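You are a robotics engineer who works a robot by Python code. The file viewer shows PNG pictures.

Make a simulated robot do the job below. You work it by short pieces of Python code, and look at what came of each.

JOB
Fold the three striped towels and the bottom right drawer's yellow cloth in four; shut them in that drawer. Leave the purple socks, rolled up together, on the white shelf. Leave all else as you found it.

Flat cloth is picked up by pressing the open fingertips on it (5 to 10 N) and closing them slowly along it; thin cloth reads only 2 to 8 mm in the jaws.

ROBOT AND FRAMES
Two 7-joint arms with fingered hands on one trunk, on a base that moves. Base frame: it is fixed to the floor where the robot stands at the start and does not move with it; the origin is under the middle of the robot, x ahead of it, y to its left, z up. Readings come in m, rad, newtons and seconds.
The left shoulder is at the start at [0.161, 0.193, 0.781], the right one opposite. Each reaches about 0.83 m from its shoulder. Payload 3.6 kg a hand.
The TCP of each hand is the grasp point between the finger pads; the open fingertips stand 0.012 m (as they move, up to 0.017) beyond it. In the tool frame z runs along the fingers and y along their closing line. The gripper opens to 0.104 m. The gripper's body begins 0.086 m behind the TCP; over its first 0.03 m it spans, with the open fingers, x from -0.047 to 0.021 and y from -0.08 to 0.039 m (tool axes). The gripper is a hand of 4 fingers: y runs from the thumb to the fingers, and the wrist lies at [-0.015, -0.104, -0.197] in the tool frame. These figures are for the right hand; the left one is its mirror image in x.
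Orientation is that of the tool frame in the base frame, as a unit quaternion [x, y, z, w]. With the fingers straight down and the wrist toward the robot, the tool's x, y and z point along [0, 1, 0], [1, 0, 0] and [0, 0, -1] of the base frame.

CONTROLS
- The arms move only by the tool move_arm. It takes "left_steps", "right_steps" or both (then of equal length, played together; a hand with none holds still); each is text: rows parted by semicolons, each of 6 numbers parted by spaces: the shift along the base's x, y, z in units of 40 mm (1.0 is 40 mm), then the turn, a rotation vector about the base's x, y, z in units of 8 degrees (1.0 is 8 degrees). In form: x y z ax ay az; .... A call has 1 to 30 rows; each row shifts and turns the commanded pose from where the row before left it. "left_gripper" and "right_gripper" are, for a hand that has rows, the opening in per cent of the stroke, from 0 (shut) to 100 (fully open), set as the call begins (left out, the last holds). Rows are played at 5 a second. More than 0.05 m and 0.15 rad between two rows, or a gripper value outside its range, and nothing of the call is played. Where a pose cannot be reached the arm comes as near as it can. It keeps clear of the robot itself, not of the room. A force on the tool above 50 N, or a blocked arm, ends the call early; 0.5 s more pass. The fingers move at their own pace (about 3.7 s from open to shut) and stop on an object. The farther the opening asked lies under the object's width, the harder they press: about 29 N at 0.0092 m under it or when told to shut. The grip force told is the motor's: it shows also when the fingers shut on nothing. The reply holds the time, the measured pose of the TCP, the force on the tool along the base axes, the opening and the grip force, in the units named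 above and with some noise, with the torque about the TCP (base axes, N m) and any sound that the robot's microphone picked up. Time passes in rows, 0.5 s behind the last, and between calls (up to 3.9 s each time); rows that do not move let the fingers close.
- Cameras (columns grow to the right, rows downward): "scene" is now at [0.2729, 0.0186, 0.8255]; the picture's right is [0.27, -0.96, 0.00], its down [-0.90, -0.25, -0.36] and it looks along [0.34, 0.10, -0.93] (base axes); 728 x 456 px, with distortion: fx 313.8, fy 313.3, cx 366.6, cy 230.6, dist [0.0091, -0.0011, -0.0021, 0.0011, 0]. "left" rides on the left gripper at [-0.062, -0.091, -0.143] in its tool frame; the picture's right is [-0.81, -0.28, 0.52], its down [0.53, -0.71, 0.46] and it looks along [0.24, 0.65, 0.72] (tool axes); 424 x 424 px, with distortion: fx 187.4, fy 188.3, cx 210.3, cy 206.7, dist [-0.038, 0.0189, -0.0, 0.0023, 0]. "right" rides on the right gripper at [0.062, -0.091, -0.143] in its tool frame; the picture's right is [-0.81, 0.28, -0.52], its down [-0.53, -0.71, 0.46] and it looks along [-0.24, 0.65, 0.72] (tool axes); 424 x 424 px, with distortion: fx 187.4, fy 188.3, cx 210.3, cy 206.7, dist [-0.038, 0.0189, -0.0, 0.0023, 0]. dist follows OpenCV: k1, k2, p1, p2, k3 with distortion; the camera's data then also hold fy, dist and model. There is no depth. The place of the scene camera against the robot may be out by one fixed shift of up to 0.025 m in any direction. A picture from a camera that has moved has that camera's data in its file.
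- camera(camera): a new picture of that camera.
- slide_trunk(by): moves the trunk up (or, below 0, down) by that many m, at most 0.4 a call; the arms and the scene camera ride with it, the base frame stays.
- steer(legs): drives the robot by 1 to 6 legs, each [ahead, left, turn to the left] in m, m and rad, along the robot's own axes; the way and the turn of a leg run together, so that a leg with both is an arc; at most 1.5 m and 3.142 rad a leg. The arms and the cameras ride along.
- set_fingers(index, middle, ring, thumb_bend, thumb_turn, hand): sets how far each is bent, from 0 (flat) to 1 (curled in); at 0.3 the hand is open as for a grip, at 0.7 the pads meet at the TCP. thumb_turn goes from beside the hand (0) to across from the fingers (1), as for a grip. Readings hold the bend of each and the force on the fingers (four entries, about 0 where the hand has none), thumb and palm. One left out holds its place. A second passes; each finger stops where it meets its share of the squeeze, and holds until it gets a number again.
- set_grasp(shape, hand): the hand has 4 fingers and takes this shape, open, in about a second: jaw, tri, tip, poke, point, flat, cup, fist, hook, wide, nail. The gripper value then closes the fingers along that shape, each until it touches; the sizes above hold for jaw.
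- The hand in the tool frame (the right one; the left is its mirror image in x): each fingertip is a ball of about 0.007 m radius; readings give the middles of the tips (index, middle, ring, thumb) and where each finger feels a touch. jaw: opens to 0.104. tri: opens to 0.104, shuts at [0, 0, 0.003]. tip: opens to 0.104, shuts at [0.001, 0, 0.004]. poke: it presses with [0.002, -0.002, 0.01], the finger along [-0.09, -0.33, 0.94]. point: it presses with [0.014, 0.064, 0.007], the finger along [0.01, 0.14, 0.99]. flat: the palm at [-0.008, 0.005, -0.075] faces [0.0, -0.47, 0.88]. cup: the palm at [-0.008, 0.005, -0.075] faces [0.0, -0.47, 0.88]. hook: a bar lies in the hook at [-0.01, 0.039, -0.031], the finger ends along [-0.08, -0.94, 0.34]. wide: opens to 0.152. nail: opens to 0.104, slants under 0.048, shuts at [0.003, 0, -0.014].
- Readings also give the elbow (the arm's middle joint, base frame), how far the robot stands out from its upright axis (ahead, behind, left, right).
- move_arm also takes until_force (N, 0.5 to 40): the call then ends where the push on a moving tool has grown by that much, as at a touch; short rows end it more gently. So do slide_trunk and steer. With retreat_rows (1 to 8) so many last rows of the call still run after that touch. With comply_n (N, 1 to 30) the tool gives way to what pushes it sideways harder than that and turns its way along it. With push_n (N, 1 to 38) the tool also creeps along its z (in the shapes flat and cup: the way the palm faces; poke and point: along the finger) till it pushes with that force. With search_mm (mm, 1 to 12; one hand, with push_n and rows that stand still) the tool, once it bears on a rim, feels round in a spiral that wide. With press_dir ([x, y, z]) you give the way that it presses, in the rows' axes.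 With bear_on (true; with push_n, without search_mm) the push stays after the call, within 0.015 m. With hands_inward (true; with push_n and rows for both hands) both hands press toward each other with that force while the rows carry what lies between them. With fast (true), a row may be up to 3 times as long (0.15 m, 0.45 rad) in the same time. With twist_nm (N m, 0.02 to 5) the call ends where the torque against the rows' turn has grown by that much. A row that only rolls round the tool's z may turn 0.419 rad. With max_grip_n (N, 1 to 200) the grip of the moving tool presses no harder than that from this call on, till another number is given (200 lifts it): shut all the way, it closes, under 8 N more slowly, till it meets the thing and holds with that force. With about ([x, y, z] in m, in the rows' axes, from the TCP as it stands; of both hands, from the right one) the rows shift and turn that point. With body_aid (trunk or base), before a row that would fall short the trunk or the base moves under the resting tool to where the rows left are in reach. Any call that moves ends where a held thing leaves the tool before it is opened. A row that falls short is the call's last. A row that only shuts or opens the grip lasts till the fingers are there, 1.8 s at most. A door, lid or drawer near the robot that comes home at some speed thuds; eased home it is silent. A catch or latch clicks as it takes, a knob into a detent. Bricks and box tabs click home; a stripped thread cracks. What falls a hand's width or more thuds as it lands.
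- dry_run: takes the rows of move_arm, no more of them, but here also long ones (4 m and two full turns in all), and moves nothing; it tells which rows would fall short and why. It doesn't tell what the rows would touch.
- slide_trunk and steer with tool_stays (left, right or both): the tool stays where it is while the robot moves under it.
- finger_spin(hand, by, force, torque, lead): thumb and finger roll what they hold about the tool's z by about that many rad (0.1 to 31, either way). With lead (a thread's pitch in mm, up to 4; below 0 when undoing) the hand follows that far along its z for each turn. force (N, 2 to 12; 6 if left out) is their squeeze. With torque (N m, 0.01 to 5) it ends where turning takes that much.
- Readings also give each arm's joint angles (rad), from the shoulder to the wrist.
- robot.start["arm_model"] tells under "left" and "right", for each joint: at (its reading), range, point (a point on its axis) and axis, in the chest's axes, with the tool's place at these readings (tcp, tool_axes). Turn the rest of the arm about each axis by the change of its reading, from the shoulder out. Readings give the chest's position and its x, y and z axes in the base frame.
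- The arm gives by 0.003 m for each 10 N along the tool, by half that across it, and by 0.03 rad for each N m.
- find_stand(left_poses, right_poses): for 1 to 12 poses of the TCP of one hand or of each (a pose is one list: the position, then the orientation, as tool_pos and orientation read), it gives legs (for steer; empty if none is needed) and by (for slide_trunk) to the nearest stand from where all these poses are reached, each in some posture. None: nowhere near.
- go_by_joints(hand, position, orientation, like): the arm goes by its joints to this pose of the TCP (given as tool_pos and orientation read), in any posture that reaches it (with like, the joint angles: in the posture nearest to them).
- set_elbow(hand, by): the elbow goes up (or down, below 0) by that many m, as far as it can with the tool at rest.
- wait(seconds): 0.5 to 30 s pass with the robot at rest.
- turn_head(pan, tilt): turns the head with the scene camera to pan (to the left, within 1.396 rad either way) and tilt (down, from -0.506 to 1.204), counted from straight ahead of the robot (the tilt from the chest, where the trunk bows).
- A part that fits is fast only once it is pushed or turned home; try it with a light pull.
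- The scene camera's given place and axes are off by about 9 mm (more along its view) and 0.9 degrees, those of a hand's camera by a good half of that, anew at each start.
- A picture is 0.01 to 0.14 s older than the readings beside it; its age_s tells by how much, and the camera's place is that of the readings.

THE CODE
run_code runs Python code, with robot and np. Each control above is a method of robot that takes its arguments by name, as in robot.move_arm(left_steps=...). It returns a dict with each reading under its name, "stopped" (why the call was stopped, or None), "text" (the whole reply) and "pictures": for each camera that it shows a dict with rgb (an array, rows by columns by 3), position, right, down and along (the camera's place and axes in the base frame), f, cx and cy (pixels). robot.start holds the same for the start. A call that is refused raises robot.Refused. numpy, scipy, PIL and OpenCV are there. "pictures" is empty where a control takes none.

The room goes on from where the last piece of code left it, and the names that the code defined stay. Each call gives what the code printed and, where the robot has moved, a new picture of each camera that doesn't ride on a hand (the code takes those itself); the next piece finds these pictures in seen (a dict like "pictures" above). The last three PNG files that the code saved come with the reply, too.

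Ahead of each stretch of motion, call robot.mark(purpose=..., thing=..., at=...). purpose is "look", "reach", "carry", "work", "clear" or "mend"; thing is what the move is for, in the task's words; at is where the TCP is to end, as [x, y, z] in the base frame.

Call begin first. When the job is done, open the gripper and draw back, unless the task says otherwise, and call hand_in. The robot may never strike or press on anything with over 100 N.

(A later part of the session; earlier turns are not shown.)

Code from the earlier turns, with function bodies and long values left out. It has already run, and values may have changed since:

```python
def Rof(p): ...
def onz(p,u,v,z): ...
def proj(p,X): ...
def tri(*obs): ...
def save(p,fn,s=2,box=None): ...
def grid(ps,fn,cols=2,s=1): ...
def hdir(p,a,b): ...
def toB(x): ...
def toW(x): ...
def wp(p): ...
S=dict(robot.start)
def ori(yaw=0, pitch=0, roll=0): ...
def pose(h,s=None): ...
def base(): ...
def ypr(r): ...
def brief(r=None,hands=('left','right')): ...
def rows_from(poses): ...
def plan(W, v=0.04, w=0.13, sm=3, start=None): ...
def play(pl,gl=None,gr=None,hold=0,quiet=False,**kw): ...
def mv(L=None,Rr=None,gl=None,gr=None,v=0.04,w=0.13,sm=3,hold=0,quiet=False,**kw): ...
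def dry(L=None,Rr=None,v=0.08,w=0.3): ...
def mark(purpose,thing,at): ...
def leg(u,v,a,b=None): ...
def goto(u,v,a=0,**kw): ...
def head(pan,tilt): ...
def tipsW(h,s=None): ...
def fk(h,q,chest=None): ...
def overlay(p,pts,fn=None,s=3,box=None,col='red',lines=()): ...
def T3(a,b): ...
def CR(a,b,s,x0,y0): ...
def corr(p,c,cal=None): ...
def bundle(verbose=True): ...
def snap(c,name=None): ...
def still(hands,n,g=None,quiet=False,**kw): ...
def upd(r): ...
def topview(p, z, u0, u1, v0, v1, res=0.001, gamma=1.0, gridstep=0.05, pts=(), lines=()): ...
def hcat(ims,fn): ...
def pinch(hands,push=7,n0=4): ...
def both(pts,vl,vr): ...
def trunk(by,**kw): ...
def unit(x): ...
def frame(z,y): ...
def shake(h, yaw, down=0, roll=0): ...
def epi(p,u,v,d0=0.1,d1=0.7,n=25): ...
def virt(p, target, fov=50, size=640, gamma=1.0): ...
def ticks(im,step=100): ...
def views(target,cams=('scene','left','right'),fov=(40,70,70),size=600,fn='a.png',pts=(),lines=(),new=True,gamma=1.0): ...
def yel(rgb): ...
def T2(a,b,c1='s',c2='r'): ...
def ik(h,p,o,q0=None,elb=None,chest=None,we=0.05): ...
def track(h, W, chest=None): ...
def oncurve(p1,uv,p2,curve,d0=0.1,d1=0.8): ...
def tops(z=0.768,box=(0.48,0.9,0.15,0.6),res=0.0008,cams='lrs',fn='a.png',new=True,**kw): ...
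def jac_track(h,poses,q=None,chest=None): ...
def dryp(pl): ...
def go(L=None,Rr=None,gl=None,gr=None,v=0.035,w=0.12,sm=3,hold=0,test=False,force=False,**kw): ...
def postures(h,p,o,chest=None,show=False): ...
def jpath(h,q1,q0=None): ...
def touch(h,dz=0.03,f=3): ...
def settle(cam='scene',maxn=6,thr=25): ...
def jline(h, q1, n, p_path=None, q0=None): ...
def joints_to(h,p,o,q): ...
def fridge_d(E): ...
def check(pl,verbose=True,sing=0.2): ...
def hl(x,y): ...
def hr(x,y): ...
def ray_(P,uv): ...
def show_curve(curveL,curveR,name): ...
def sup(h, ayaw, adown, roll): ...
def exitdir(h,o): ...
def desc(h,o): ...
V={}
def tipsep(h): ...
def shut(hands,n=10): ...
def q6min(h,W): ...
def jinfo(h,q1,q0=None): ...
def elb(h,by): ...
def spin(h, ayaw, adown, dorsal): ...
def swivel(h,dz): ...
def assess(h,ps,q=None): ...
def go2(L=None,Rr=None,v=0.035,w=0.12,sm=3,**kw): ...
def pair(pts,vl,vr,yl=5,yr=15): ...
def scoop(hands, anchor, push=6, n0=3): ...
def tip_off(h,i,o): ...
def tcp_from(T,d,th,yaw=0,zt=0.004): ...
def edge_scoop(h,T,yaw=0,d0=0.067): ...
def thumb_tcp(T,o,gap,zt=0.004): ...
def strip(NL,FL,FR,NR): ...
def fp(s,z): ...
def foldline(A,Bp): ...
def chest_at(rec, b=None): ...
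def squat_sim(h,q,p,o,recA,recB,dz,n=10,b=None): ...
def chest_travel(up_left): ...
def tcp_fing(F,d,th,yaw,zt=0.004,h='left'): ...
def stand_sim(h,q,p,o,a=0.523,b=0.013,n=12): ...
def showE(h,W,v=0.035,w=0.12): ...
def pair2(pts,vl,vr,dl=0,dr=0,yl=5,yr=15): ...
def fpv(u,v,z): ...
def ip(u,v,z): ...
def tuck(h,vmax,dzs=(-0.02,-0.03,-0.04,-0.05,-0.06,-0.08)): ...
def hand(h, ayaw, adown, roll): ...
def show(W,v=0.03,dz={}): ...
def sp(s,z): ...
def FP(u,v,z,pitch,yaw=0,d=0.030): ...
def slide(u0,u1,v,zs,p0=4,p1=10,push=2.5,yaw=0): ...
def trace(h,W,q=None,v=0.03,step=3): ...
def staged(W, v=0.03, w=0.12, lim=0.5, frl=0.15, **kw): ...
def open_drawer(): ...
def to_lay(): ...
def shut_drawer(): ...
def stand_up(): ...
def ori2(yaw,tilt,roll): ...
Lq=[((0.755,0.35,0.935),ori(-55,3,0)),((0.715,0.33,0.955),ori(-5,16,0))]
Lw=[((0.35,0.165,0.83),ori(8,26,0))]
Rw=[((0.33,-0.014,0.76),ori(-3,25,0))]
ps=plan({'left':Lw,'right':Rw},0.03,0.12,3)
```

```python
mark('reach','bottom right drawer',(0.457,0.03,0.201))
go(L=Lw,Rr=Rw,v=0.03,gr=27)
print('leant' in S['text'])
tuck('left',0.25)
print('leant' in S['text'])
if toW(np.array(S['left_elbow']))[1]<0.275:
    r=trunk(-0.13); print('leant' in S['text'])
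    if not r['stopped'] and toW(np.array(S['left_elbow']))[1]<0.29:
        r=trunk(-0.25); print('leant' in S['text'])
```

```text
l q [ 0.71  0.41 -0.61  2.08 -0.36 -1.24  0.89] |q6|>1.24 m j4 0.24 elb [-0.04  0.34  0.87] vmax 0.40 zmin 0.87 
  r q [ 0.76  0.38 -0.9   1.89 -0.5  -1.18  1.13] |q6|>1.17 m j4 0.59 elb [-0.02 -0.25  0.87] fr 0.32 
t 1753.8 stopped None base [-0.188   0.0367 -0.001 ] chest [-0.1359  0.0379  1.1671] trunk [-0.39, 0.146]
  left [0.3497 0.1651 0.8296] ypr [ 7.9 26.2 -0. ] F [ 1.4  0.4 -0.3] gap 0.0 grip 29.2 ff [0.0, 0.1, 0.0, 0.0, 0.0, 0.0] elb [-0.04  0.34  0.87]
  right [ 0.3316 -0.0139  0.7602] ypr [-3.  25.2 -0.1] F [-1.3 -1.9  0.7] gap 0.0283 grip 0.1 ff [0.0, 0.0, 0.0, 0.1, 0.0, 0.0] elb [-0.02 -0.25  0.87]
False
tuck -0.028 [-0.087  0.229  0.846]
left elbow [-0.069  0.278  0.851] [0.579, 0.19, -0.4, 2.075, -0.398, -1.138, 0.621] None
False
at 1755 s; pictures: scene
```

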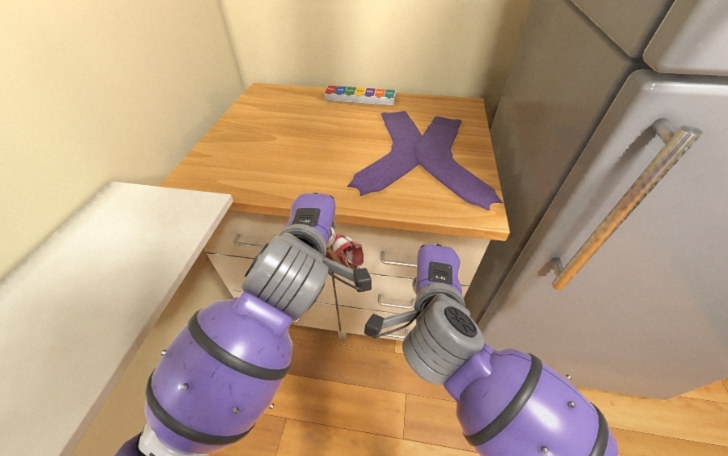

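```python
for dz in (-0.01,-0.015,-0.02):
    q,d=swivel('left',dz); print(round(d,3),fk('left',q)[2][3].round(3))
elb('left',-0.012)
if toW(np.array(S['left_elbow']))[1]<0.28:
    r=trunk(-0.13); print('leant' in S['text'])
    if not r['stopped'] and toW(np.array(S['left_elbow']))[1]<0.295:
        r=trunk(-0.25); print('leant' in S['text'])
```

```text
-0.006 [-0.089  0.22   0.845]
-0.006 [-0.089  0.22   0.845]
-0.006 [-0.089  0.22   0.845]
left elbow [-0.069  0.278  0.851] [0.579, 0.19, -0.401, 2.075, -0.4, -1.138, 0.623] None
t 1757.5 stopped None base [-0.1881  0.0367 -0.001 ] chest [-0.1129  0.0379  1.0439] trunk [-0.26, 0.276]
  left [0.3497 0.1652 0.7005] ypr [ 7.8 26.2  0.1] F [ 1.4  0.2 -0.3] gap 0.0 grip 28.9 ff [0.1, 0.0, 0.0, 0.1, 0.0, 0.1] elb [-0.1   0.19  0.72]
  right [ 0.3312 -0.0137  0.6307] ypr [-3.  25.1 -0. ] F [-0.9 -2.4  0.8] gap 0.0283 grip 0.0 ff [0.0, 0.1, 0.0, 0.0, 0.1, 0.1] elb [-0.11 -0.13  0.72]
[0.57, 0.29, 0.26, 0.26] [0.7988, 0.1104, -0.5914]
False
t 1761.2 stopped None base [-0.1881  0.0367 -0.001 ] chest [-0.0428  0.038   0.7944] trunk [-0.01, 0.526]
  left [0.3499 0.1653 0.4501] ypr [ 7.8 26.1  0.2] F [ 1.2  0.1 -0.3] gap 0.0 grip 29.0 ff [0.1, 0.1, 0.0, 0.0, 0.1, 0.0] elb [-0.06  0.29  0.47]
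  right [ 0.3312 -0.0135  0.3806] ypr [-3.  25.3 -0. ] F [-1.  -1.9  0.6] gap 0.0283 grip 0.0 ff [0.1, 0.1, 0.0, 0.0, 0.0, 0.0] elb [-0.06 -0.22  0.47]
[0.57, 0.29, 0.32, 0.32] [0.667, 0.0921, -0.7393]
False
at 1761 s; pictures: scene
```

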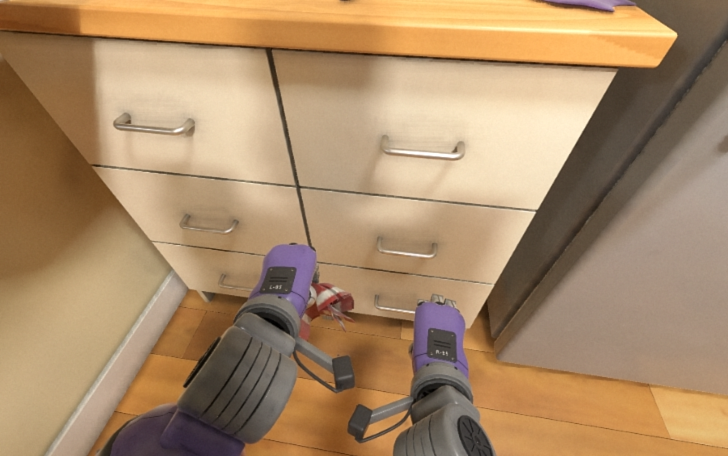

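```python
views((0.455,0.025,0.20),cams=('scene','left','right'),fov=(24,50,50),size=620,pts=[np.array([0.455,v,0.20]) for v in (-0.025,0.025,0.075)])
```

```text
at 1762 s; pictures: a.png
```

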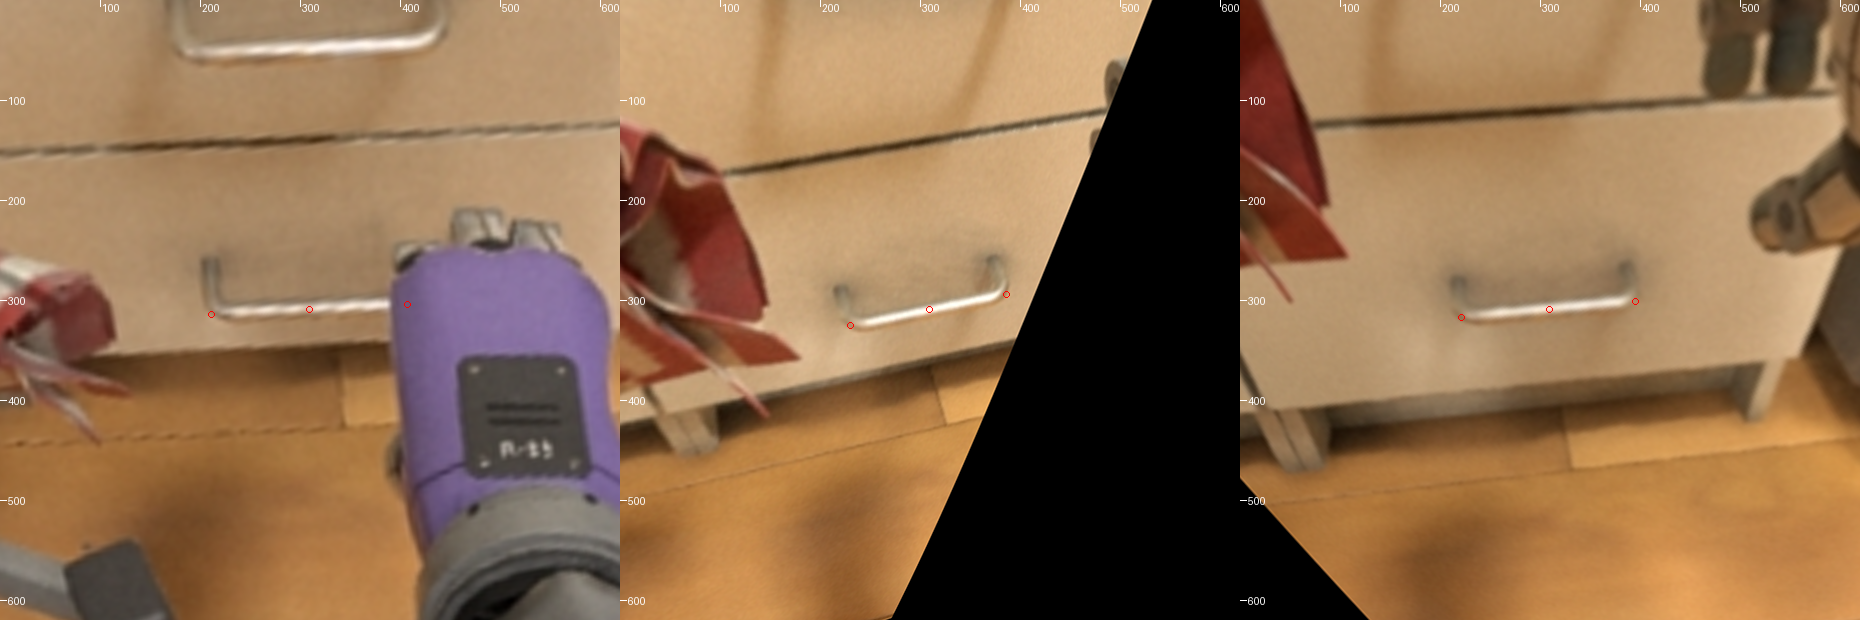

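```python
def open_drawer2():
    go2(L=[((0.36,0.185,0.47),ori(8,26,0))],Rr=[((0.405,0.029,0.25),ori(-3,42,0))],v=0.025)
    r=go2(Rr=[((0.457,0.030,0.201),ori(-1,44,0))],v=0.008,sm=1,until_force=6)
    if np.linalg.norm(pose('right')[0]-[0.457,0.03,0.201])>0.008: print('NOT THERE'); return False
    shut(['right'],7)
    if S['right_finger forces'][0]<5: print('NO HANDLE'); return False
    mark('work','bottom right drawer: open',(0.157,0.03,0.201))
    p,o=pose('right')
    pl=plan({'right':[(p-[0.12,0,0],None)]},0.012,0.1,2)
    if dryp(pl): r=play(pl,until_force=30)
    else:
        for d in (0.06,0.12):
            pl=plan({'right':[(p-[d,0,0],None)]},0.012,0.1,2)
            if not dryp(pl): print('short',d); return False
            r=play(pl,until_force=30)
            if r['stopped']: return False
    if r['stopped'] or S['right_finger forces'][0]<5: return False
    r=upd(robot.steer(legs=[[-0.18,0,0]],until_force=15)); brief(); return True
print(open_drawer2(),'leant' in S['text'],tipsep('left'))
```

```text
l q [ 0.69  0.28 -0.38  2.37 -0.42 -1.21  0.62] |q6|>1.16 m j4 0.14 elb [-0.05  0.31  0.48] vmax 0.31 zmin 0.47 
  r q [ 0.9   0.05 -0.8   1.14 -1.61 -0.81  1.96] |q6|>0.76 m j4 0.44 elb [ 0.01 -0.15  0.47] fr 0.35 
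t 1764.4 stopped None base [-0.188   0.0367 -0.001 ] chest [-0.0427  0.038   0.7941] trunk [-0.01, 0.526]
  left [0.3596 0.1852 0.4696] ypr [ 8.3 26.  -0.3] F [1.3 0.3 0. ] gap 0.0 grip 29.4 ff [0.0, 0.0, 0.0, 0.0, 0.0, 0.0] elb [-0.05  0.3   0.48]
  right [0.405  0.0289 0.2496] ypr [-3.  41.9 -0. ] F [-1.6 -1.8  1.1] gap 0.0283 grip 0.1 ff [0.0, 0.0, 0.0, 0.0, 0.0, 0.0] elb [ 0.04 -0.17  0.48]
  r q [ 1.29 -0.19 -1.23  0.22 -1.6  -0.95  2.63] |q6|>0.94 m j4 0.18 elb [ 0.11 -0.06  0.52] fr 0.31 
t 1768.0 stopped None base [-0.1881  0.0367 -0.001 ] chest [-0.043   0.0381  0.7948] trunk [-0.01, 0.526]
  right [0.4562 0.0297 0.2021] ypr [-0.9 44.   0.1] F [-4.  -1.5  0.9] gap 0.0278 grip 0.0 ff [0.0, 2.6, 0.0, 0.1, 0.1, 0.0] elb [ 0.11 -0.07  0.51]
t 1770.7 stopped None base [-0.188   0.0367 -0.001 ] chest [-0.0421  0.038   0.7946] trunk [-0.01, 0.526]
  right [0.458  0.0285 0.2003] ypr [-0.7 43.7  0. ] F [ 7.7  1.1 -4.9] gap 0.0 grip 29.1 ff [15.1, 6.0, 6.4, 0.1, 27.5, 0.1] elb [ 0.11 -0.07  0.51]
  tipsep right [0.012  0.0116 0.0156]
t 1776.6 stopped None base [-0.188   0.0367 -0.001 ] chest [-0.0423  0.0379  0.7943] trunk [-0.01, 0.526]
  right [0.3421 0.0288 0.1982] ypr [-0.9 43.9  0.1] F [11.4 -1.5 -0.5] gap 0.0 grip 29.4 ff [18.9, 6.1, 5.3, 0.0, 24.7, 0.0] elb [ 0.09 -0.16  0.49]
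t 1780.9 stopped None base [-0.3755  0.0372  0.002 ] chest [-0.2264  0.038   0.7943] trunk [-0.011, 0.526]
  left [0.1759 0.1852 0.469 ] ypr [ 8.2 26.  -0.3] F [ 1.2  0.2 -0.2] gap 0.0 grip 29.2 ff [0.0, 0.0, 0.0, 0.0, 0.0, 0.0] elb [-0.23  0.3   0.48]
  right [0.1581 0.0287 0.1979] ypr [-0.8 43.8  0.1] F [10.7 -0.8 -2.7] gap 0.0 grip 29.1 ff [18.0, 5.7, 6.1, 0.0, 24.6, 0.0] elb [-0.09 -0.16  0.49]
True False [0.0157 0.0171 0.0154]
at 1781 s; pictures: scene
```

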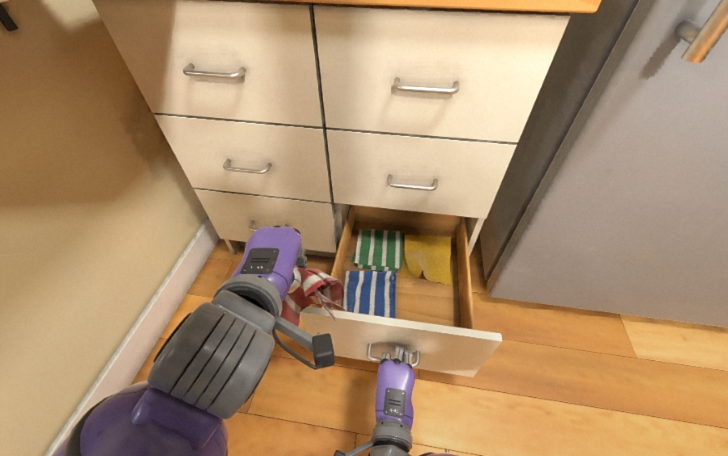

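```python
tops(0.119,box=(0.18,0.64,-0.17,0.22),res=0.0007,cams='s',fn='b.png')
to_lay()
print('leant' in S['text'],tipsep('left'))
# simulate the lay for a few stands
b=base()
def simlay(bu,bv,yaw,vL):
    sh=np.array([b[0]-bu,b[1]-bv,0])
    W=[((0.33,vL+0.02,0.38),ori(yaw,-10,0)),((0.29,vL,0.30),ori(yaw,-22,0)),((0.268,vL,0.268),ori(yaw,-22,0)),((0.268,vL,0.236),ori(yaw,-22,0)),((0.335,vL,0.211),ori(yaw,-22,0)),((0.366,vL,0.184),ori(yaw,-20,0)),((0.386,vL,0.148),ori(yaw,-16,0)),((0.412,vL,0.156),ori(yaw,-4,0))]
    ps=plan({'left':[(np.array(p)+sh,o) for p,o in W]},0.02,0.12,2)['left']; T=jac_track('left',ps[1:])
    print(bu,bv,yaw,'err',round(max(t[1] for t in T),4),'q6',round(min(abs(t[0][5]) for t in T),2),round(max(abs(t[0][5]) for t in T),2),np.round(T[-1][0],2),'q4min',round(min(t[0][3] for t in T),2))
simlay(-0.088,0.008,0,0.088)
for bv in (-0.04,-0.08,-0.12): simlay(-0.088,bv,-4,-0.06)
```

```text
l q [ 0.83  0.25 -0.33  2.47 -0.01 -1.8   0.41] |q6|>1.21 m j4 0.04 elb [-0.19  0.3   0.47] vmax 0.31 zmin 0.47 
  r q [ 1.83  1.45 -2.03  2.42 -0.37 -0.64  1.5 ] |q6|>0.64 m j4 0.09 elb [-0.17 -0.46  0.73] fr 0.45 
test True True
  l q [ 0.83  0.25 -0.33  2.47 -0.01 -1.8   0.41] |q6|>1.21 m j4 0.04 elb [-0.19  0.3   0.47] vmax 0.31 zmin 0.47 
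  r q [ 1.83  1.45 -2.03  2.42 -0.37 -0.64  1.5 ] |q6|>0.64 m j4 0.09 elb [-0.17 -0.46  0.73] fr 0.45 
t 1790.1 stopped None base [-0.3755  0.0373  0.002 ] chest [-0.2268  0.0379  0.7945] trunk [-0.011, 0.526]
  left [0.1051 0.1683 0.4605] ypr [ 0.  -0.7 -0. ] F [ 0.3  0.5 -1.1] gap 0.0 grip 29.7 ff [0.0, 0.0, 0.1, 0.0, 0.0, 0.0] elb [-0.19  0.3   0.47]
  right [ 0.0365 -0.1652  0.3956] ypr [28.3 10.   0.1] F [-1.  -2.1  0.4] gap 0.0265 grip 0.1 ff [0.0, 0.0, 0.1, 0.1, 0.0, 0.0] elb [-0.17 -0.46  0.74]
False [0.0157 0.0171 0.0154]
-0.088 0.008 0 err 0.0001 q6 0.8 1.79 [ 0.77  0.11 -0.47  1.4  -0.28 -0.8   0.64] q4min 1.4
-0.088 -0.04 -4 err 0.0002 q6 0.84 1.79 [ 0.88 -0.02 -0.67  1.23 -0.41 -0.84  0.82] q4min 1.22
-0.088 -0.08 -4 err 0.0001 q6 0.82 1.79 [ 0.83  0.04 -0.6   1.31 -0.34 -0.82  0.71] q4min 1.31
-0.088 -0.12 -4 err 0.0001 q6 0.79 1.79 [ 0.79  0.1  -0.52  1.38 -0.26 -0.79  0.61] q4min 1.37
at 1790 s; pictures: scene, b.png
```

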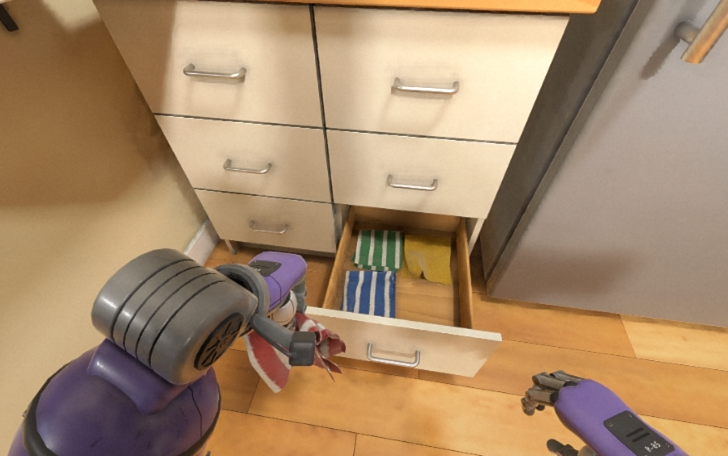

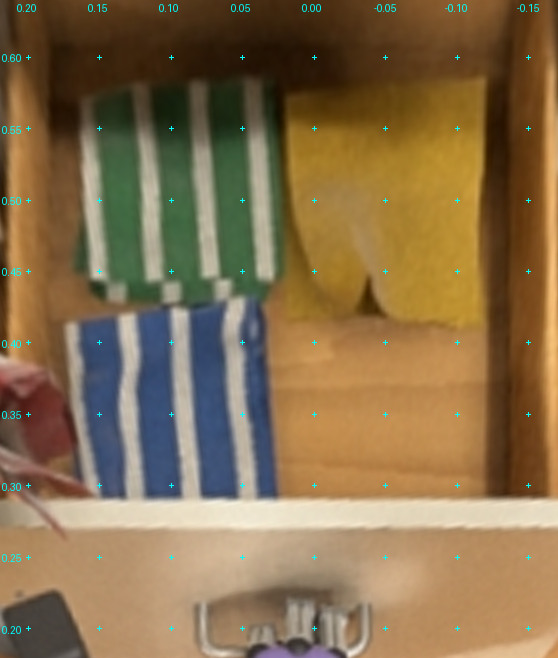

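```python
mark('carry','red striped towel',(0.385,-0.05,0.148))
goto(-0.088,-0.07,0.0); print('leant' in S['text'],S['stopped'])
head(0.0,1.1)
Lw=[((0.335,-0.01,0.385),ori(-2,-10,0)),((0.295,-0.046,0.305),ori(-3,-22,0))]
ps=plan({'left':Lw},0.022,0.12,3)['left']
camL=[p+o.apply([-0.062,-0.091,-0.143]) for p,o in ps]; pr,orr=pose('right'); camR=pr+orr.apply([0.062,-0.091,-0.143]); print(np.round(camL[-1],3),camR.round(3),pr.round(3))
go(L=Lw,v=0.022,hold=3)
views([0.28,-0.04,0.22],cams=('scene','left','right'),fov=(28,70,46),size=620,gamma=0.8)
```

```text
t 1792.6 stopped None base [-0.0847 -0.0645 -0.008 ] chest [ 0.0632 -0.0675  0.7946] trunk [-0.011, 0.525]
  left [0.3958 0.0609 0.4605] ypr [-0.3 -0.7 -0. ] F [ 0.9  0.8 -0.9] gap 0.0 grip 29.2 ff [0.0, 0.0, 0.0, 0.0, 0.0, 0.0] elb [0.1  0.19 0.47]
  right [ 0.3252 -0.2722  0.3956] ypr [27.8 10.   0.1] F [-1.4 -1.9  0.2] gap 0.0265 grip 0.1 ff [0.0, 0.0, 0.1, 0.0, 0.0, 0.0] elb [ 0.12 -0.57  0.74]
False None
[ 0.261 -0.106  0.472] [ 0.196 -0.271  0.521] [ 0.326 -0.272  0.396]
  l q [ 0.64  0.09 -0.63  2.08 -0.18 -1.65  0.55] |q6|>1.65 m j4 0.04 elb [0.04 0.14 0.47] vmax 0.19 zmin 0.47 
t 1797.2 stopped None base [-0.0842 -0.0647 -0.008 ] chest [ 0.0637 -0.0675  0.795 ] trunk [-0.011, 0.525]
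  left [ 0.2953 -0.0461  0.3049] ypr [ -3.  -21.9   0.1] F [ 0.   1.  -0.9] gap 0.0 grip 29.0 ff [0.0, 0.1, 0.1, 0.0, 0.0, 0.1] elb [0.07 0.17 0.47]
at 1798 s; pictures: scene, a.png
```

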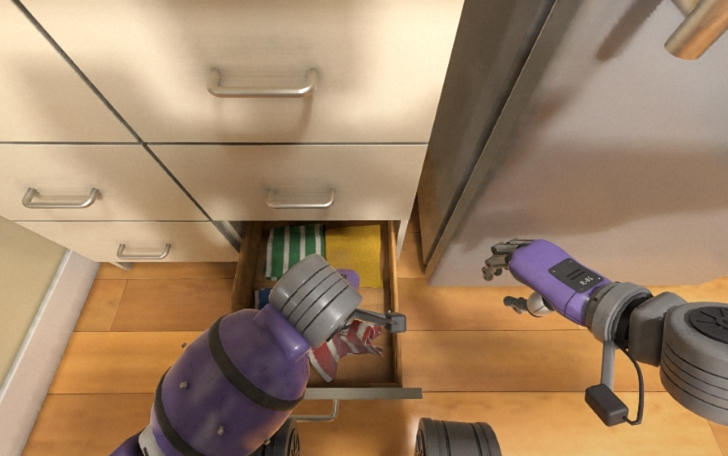

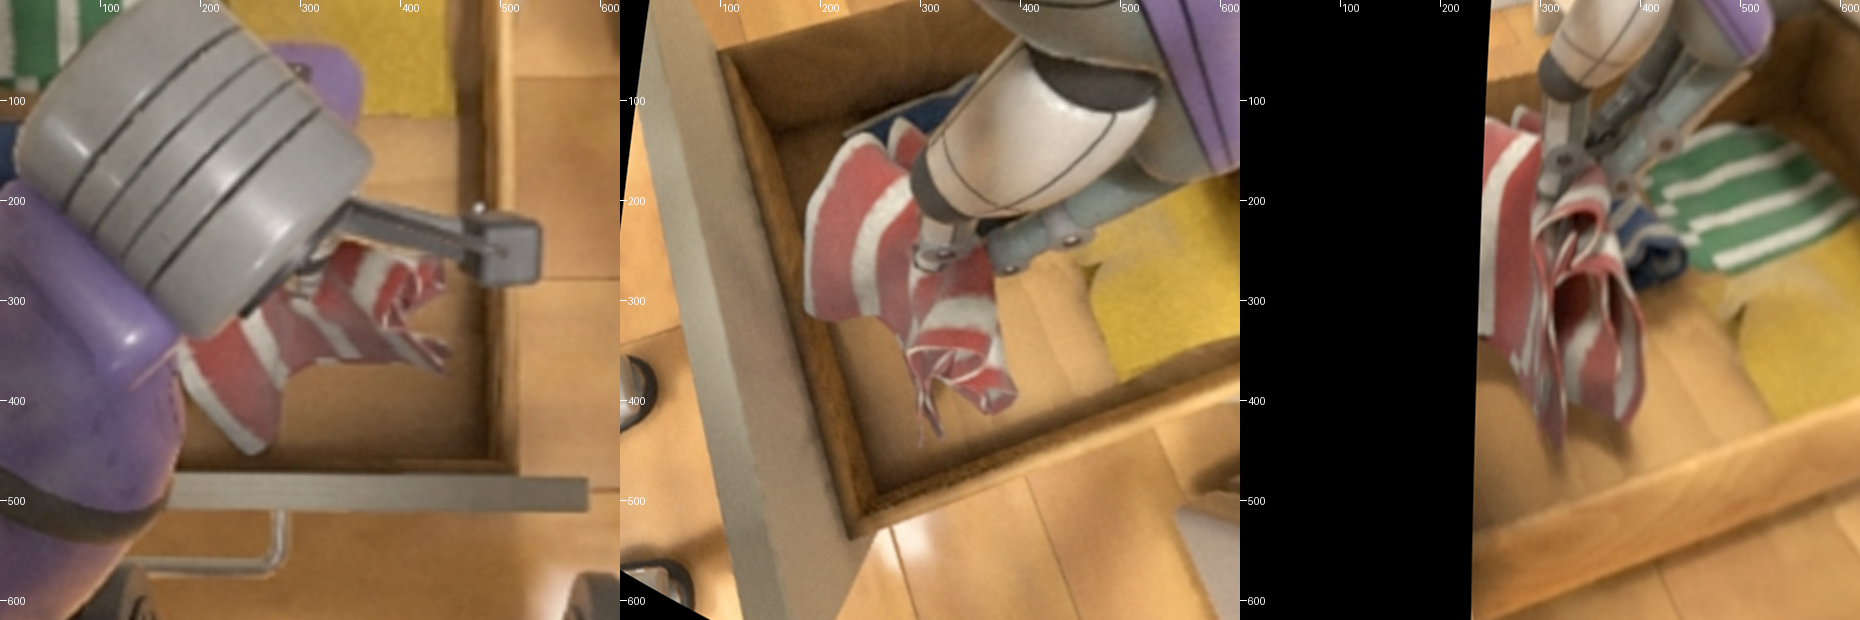

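```python
p=pose('left')[0]
for n_,obs in [('thumb hem corner',((V['s'],446,374),(V['l'],300,445),(V['r'],320,455))),('finger hem',((V['s'],441,290),(V['l'],378,412),(V['r'],385,425))),
   ('thumb left bottom',((V['s'],258,452),(V['l'],190,318)))]:
    X,e=tri(*obs); print(n_,np.round(X-p,3),X.round(3),e)
tops(0.119,box=(0.18,0.50,-0.17,0.20),res=0.0007,cams='sl',fn='b.png',new=False)
print(onz(V['s'],490,465,0.119), onz(V['l'],262,490,0.119))
```

```text
thumb hem corner [-0.043 -0.064 -0.104] [ 0.253 -0.11   0.201] [0.0033, 0.0024, 0.0056]
finger hem [ 0.001 -0.061 -0.107] [ 0.296 -0.107  0.198] [0.0027, 0.0038, 0.0011]
thumb left bottom [-0.086  0.033 -0.11 ] [ 0.209 -0.013  0.194] [0.0009, 0.0009]
[ 0.2054 -0.1371  0.119 ] [ 0.2113 -0.1322  0.119 ]
at 1798 s; pictures: b.png
```

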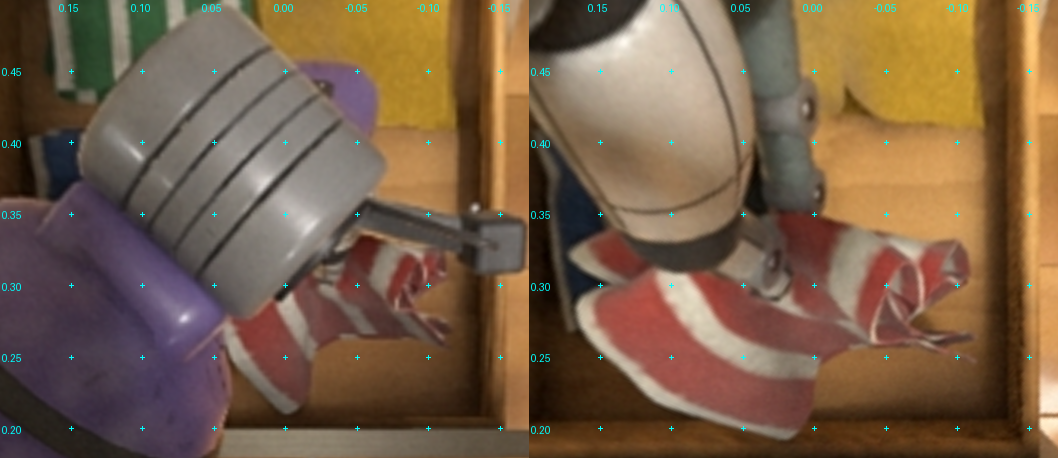

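```python
vL=-0.054
Lw=[((0.276,vL,0.266),ori(-3,-22,0)),((0.274,vL,0.236),ori(-3,-22,0)),((0.302,vL,0.226),ori(-3,-22,0)),((0.336,vL,0.211),ori(-3,-22,0))]
Lw2=[((0.364,vL,0.184),ori(-3,-20,0)),((0.383,vL,0.148),ori(-4,-16,0))]
ps=plan({'left':Lw+Lw2},0.01,0.12,2)['left']
print(np.round([p+o.apply([-0.062,-0.091,-0.143]) for p,o in ps][::4],3).tolist())
print('wall top',tri((V['s'],507,330),(V['l'],430,440)))
if go(L=Lw+Lw2,test=True):
    go(L=Lw,v=[0.014,0.01,0.009,0.009],sm=2)
    views([0.30,vL,0.15],cams=('scene','left','right'),fov=(24,70,40),size=620,gamma=0.8)
```

```text
[[0.261, -0.107, 0.471], [0.247, -0.112, 0.442], [0.241, -0.114, 0.406], [0.274, -0.114, 0.39], [0.306, -0.114, 0.372], [0.325, -0.114, 0.343], [0.331, -0.112, 0.311]]
wall top (array([ 0.2168, -0.0934,  0.6361]), [0.0043, 0.0043])
  l q [ 0.93  0.1  -0.75  1.29 -0.1  -1.02  0.75] |q6|>1.02 m j6 0.37 elb [0.13 0.14 0.47] vmax 0.17 zmin 0.47 
test True True
  l q [ 0.84  0.16 -0.75  1.65 -0.05 -1.35  0.72] |q6|>1.35 m j6 0.36 elb [0.1  0.16 0.47] vmax 0.17 zmin 0.47 
t 1802.6 stopped None base [-0.0842 -0.0647 -0.008 ] chest [ 0.0637 -0.0675  0.7946] trunk [-0.011, 0.525]
  left [ 0.3353 -0.0532  0.2114] ypr [ -3.  -21.9   0.1] F [-0.2  0.7 -1. ] gap 0.0 grip 28.8 ff [0.1, 0.0, 0.0, 0.0, 0.0, 0.1] elb [0.14 0.19 0.48]
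at 1803 s; pictures: scene, a.png
```

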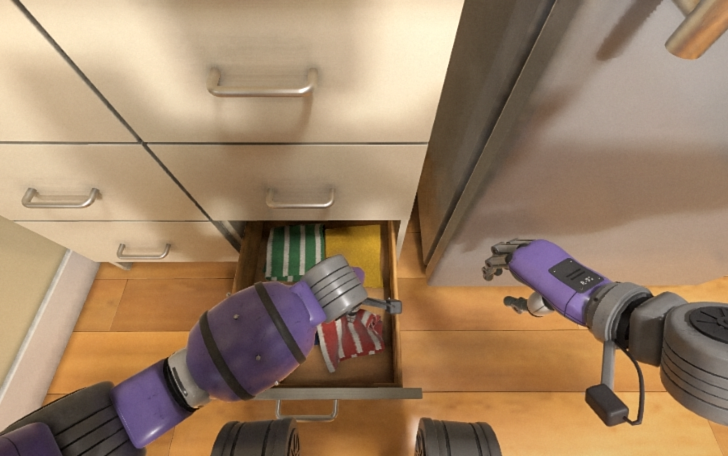

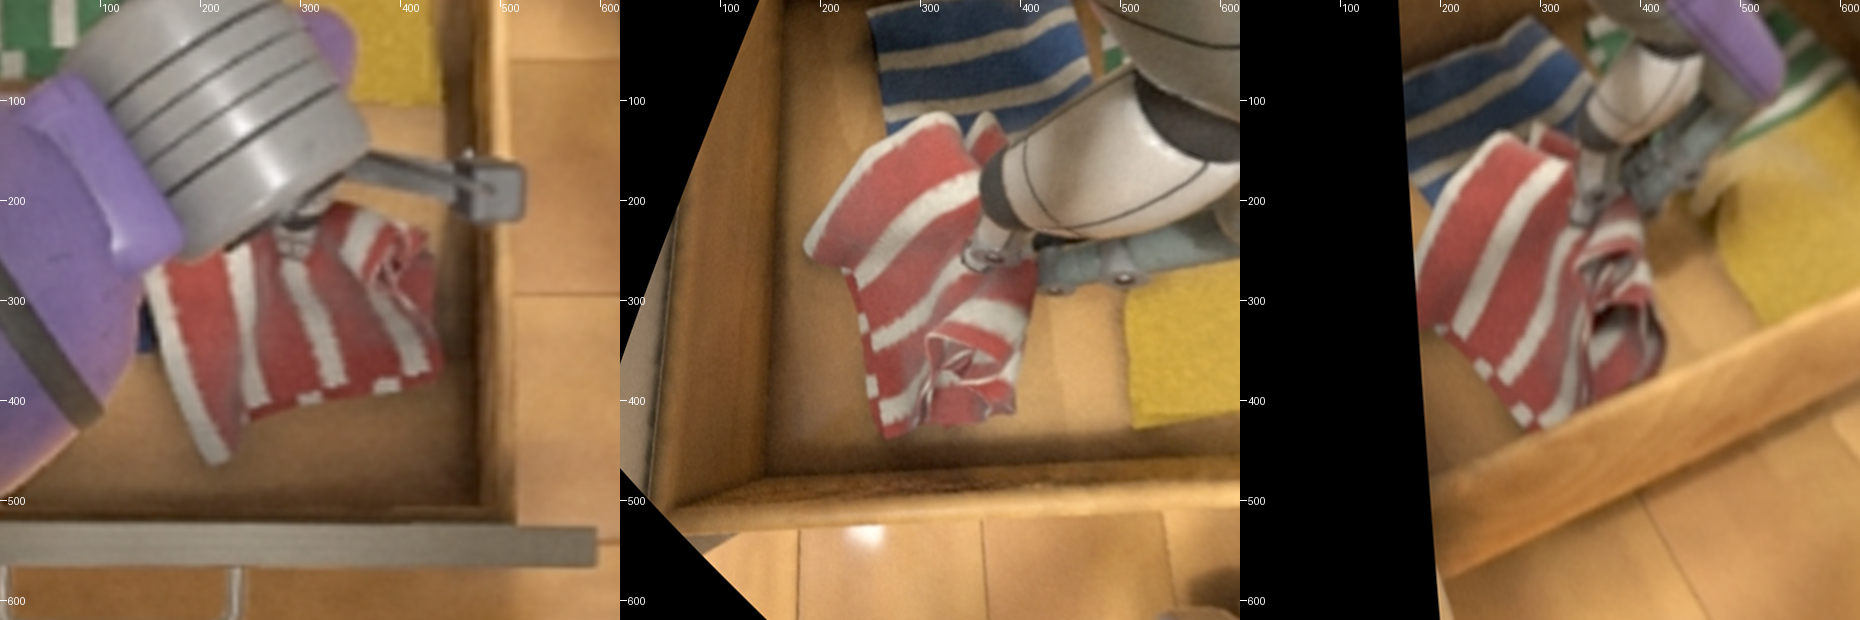

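```python
views([0.305,-0.075,0.155],cams=('scene','left','right'),fov=(12,36,20),size=640,gamma=0.7)
```

```text
at 1803 s; pictures: a.png
```

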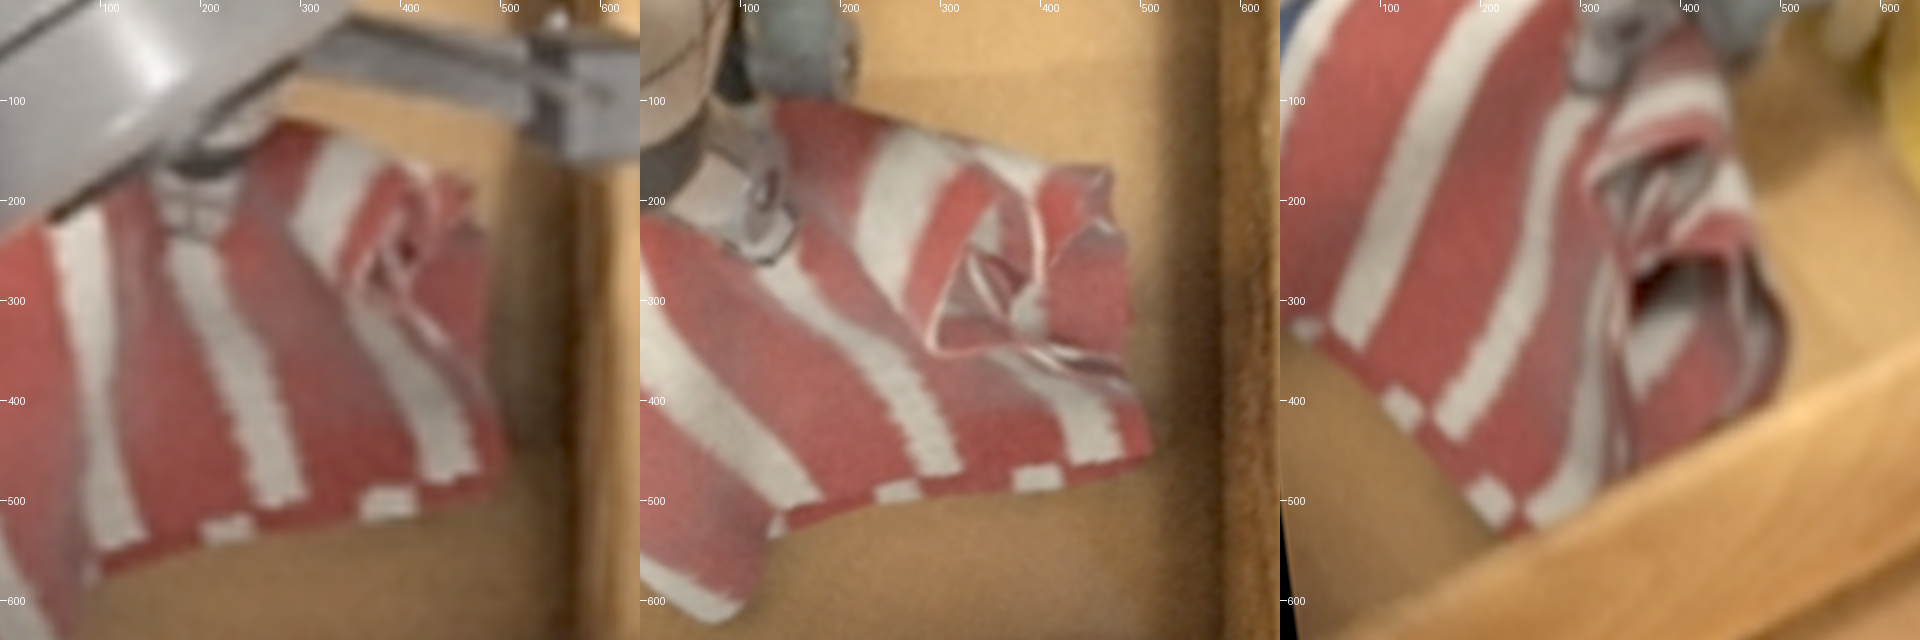

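```python
go(L=[((0.365,vL,0.184),ori(-3,-20,0)),((0.385,vL,0.149),ori(-4,-16,0))],v=0.009,sm=2,until_force=6)
views([0.33,-0.05,0.135],cams=('scene','left','right'),fov=(22,66,34),size=600,gamma=0.8,fn='a.png')
```

```text
l q [ 1.06  0.21 -0.99  1.29  0.01 -1.03  0.94] |q6|>1.03 m j2 0.61 elb [0.16 0.16 0.48] vmax 0.19 zmin 0.48 
t 1806.4 stopped None base [-0.0842 -0.0647 -0.008 ] chest [ 0.0638 -0.0675  0.7944] trunk [-0.011, 0.525]
  left [ 0.3846 -0.0549  0.1482] ypr [ -3.7 -16.2  -0.1] F [ 0.2  0.9 -0.2] gap 0.0 grip 28.5 ff [0.0, 0.0, 0.1, 0.1, 0.0, 0.0] elb [0.16 0.16 0.48]
at 1806 s; pictures: scene, a.png
```

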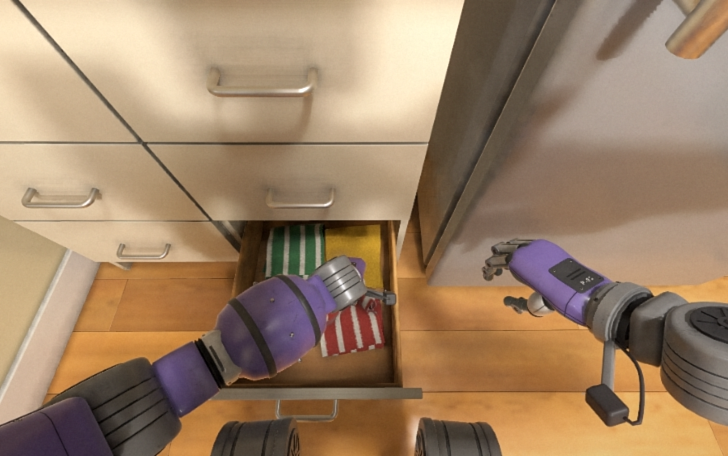

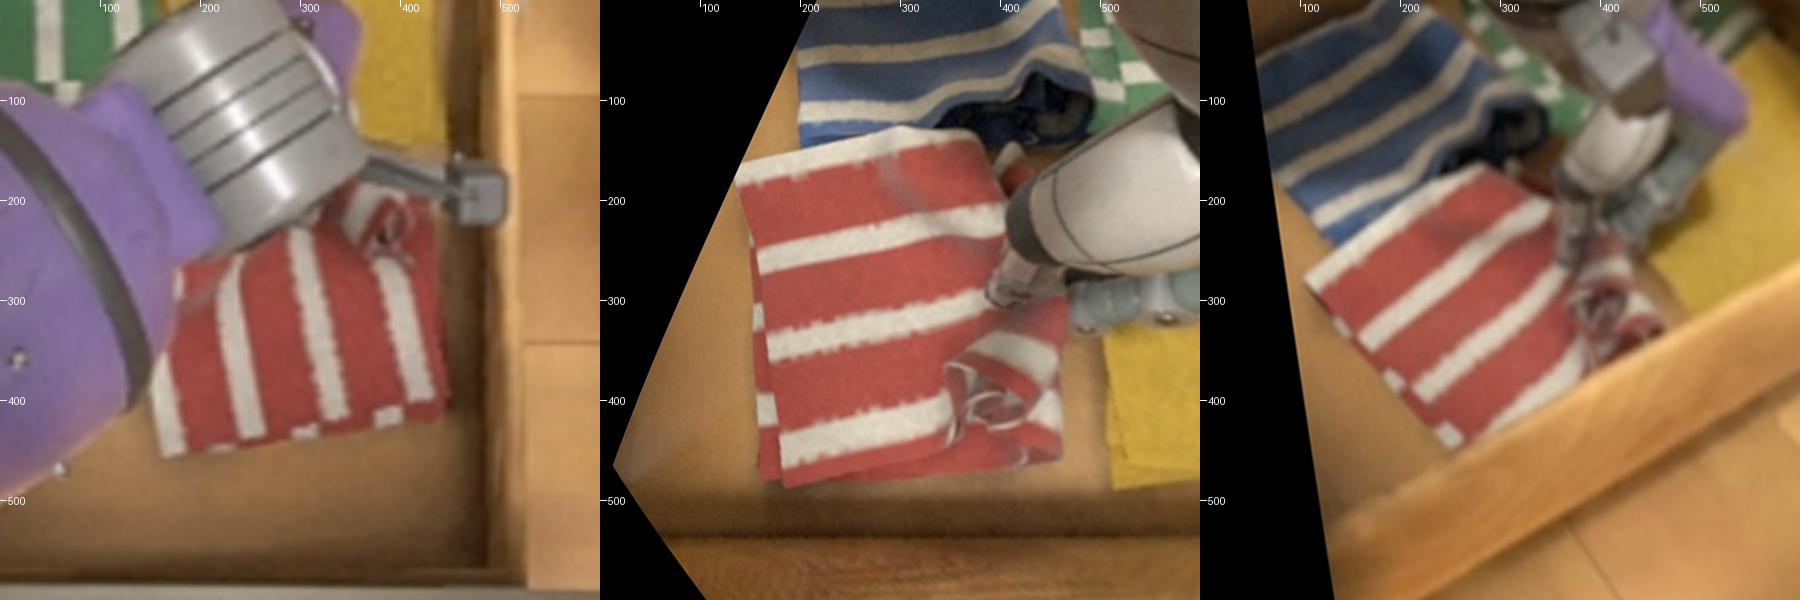

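```python
mark('clear','red striped towel',(0.34,-0.02,0.31))
go(L=[((0.398,vL,0.149),ori(-4,-10,0)),((0.419,vL,0.156),ori(-4,-4,0))],gl=35,v=0.004,sm=1,hold=2,until_force=8)
print(tipsW('left').round(3).tolist())
views([0.36,-0.05,0.135],cams=('scene','left','right'),fov=(22,66,30),size=600,gamma=0.8,fn='b.png')
```

```text
l q [ 1.04  0.21 -1.    1.3  -0.23 -0.9   1.08] |q6|>0.90 m j2 0.61 elb [0.16 0.17 0.48] vmax 0.17 zmin 0.48 
t 1808.7 stopped None base [-0.0842 -0.0647 -0.008 ] chest [ 0.0638 -0.0675  0.7944] trunk [-0.011, 0.525]
  left [ 0.4185 -0.0541  0.1561] ypr [-4.4 -4.1  0. ] F [ 0.2  0.7 -0.9] gap 0.0372 grip 0.2 ff [0.0, 0.1, 0.0, 0.0, 0.1, 0.0] elb [0.16 0.17 0.48]
[[0.442, -0.061, 0.15], [0.444, -0.045, 0.15], [0.447, -0.029, 0.154], [0.392, -0.052, 0.155]]
at 1809 s; pictures: scene, b.png
```

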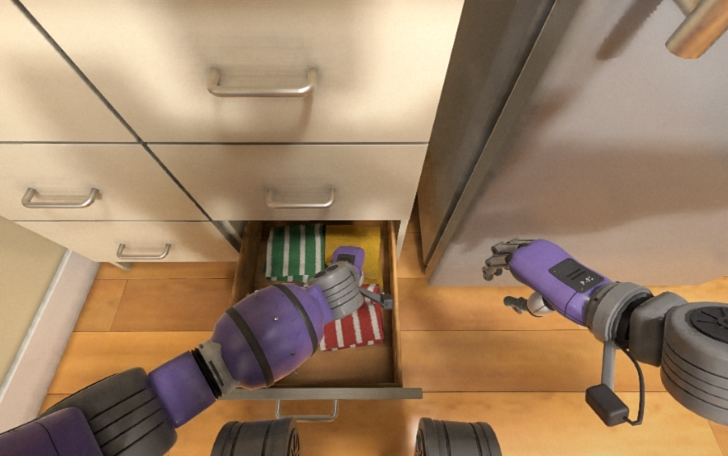

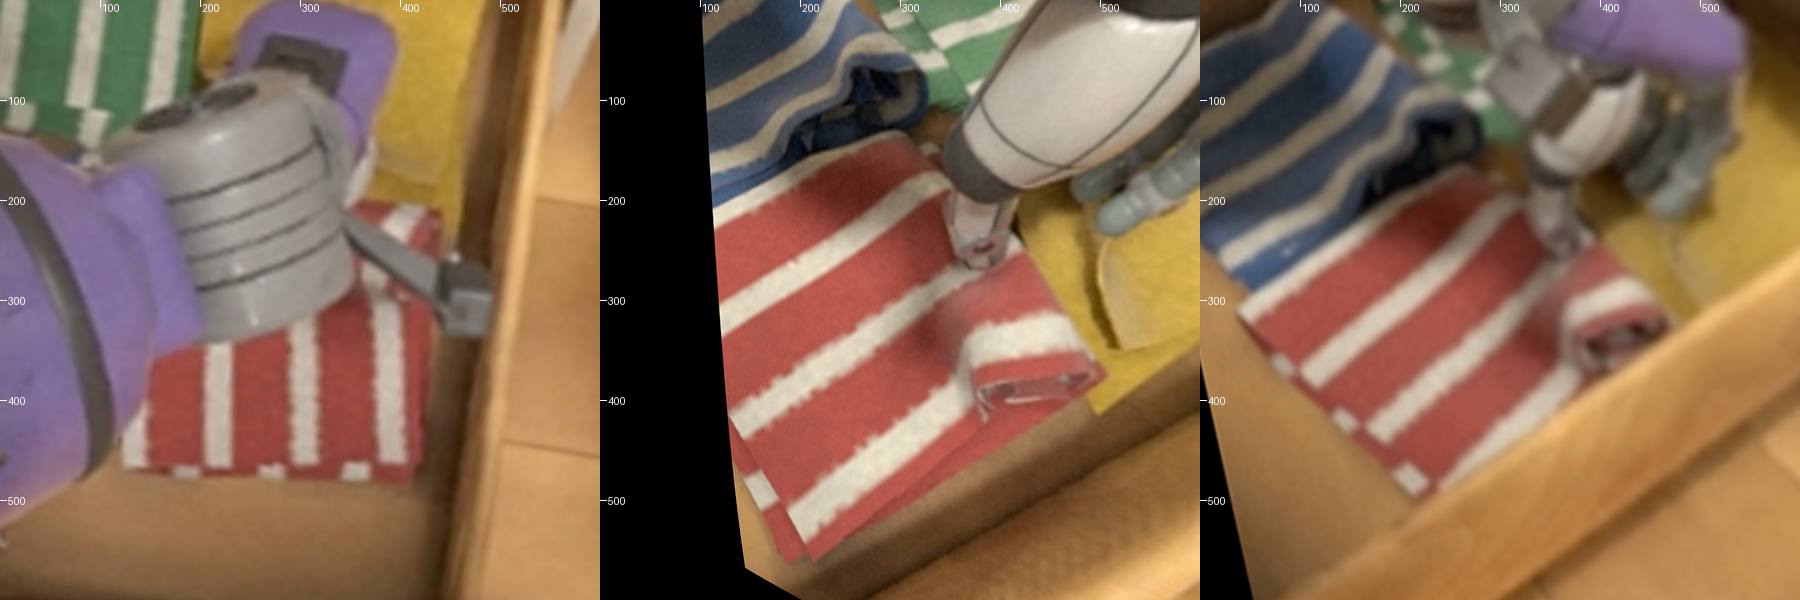

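```python
go(L=[((0.419,vL,0.19),None),((0.40,vL+0.005,0.225),ori(-4,-3,0))],v=[0.012,0.02])
views([0.38,-0.055,0.135],cams=('scene','left','right'),fov=(18,46,22),size=640,gamma=0.8)
```

```text
l q [ 0.97  0.32 -0.98  1.67 -0.2  -1.13  1.03] |q6|>0.91 m j2 0.62 elb [0.14 0.2  0.48] vmax 0.20 zmin 0.48 
t 1810.4 stopped None base [-0.0842 -0.0647 -0.008 ] chest [ 0.0638 -0.0675  0.7943] trunk [-0.011, 0.525]
  left [ 0.4009 -0.0483  0.2255] ypr [-3.9 -2.8  0. ] F [ 0.3  0.8 -0.9] gap 0.0372 grip 0.0 ff [0.1, 0.0, 0.0, 0.0, 0.1, 0.0] elb [0.14 0.2  0.48]
at 1810 s; pictures: scene, a.png
```

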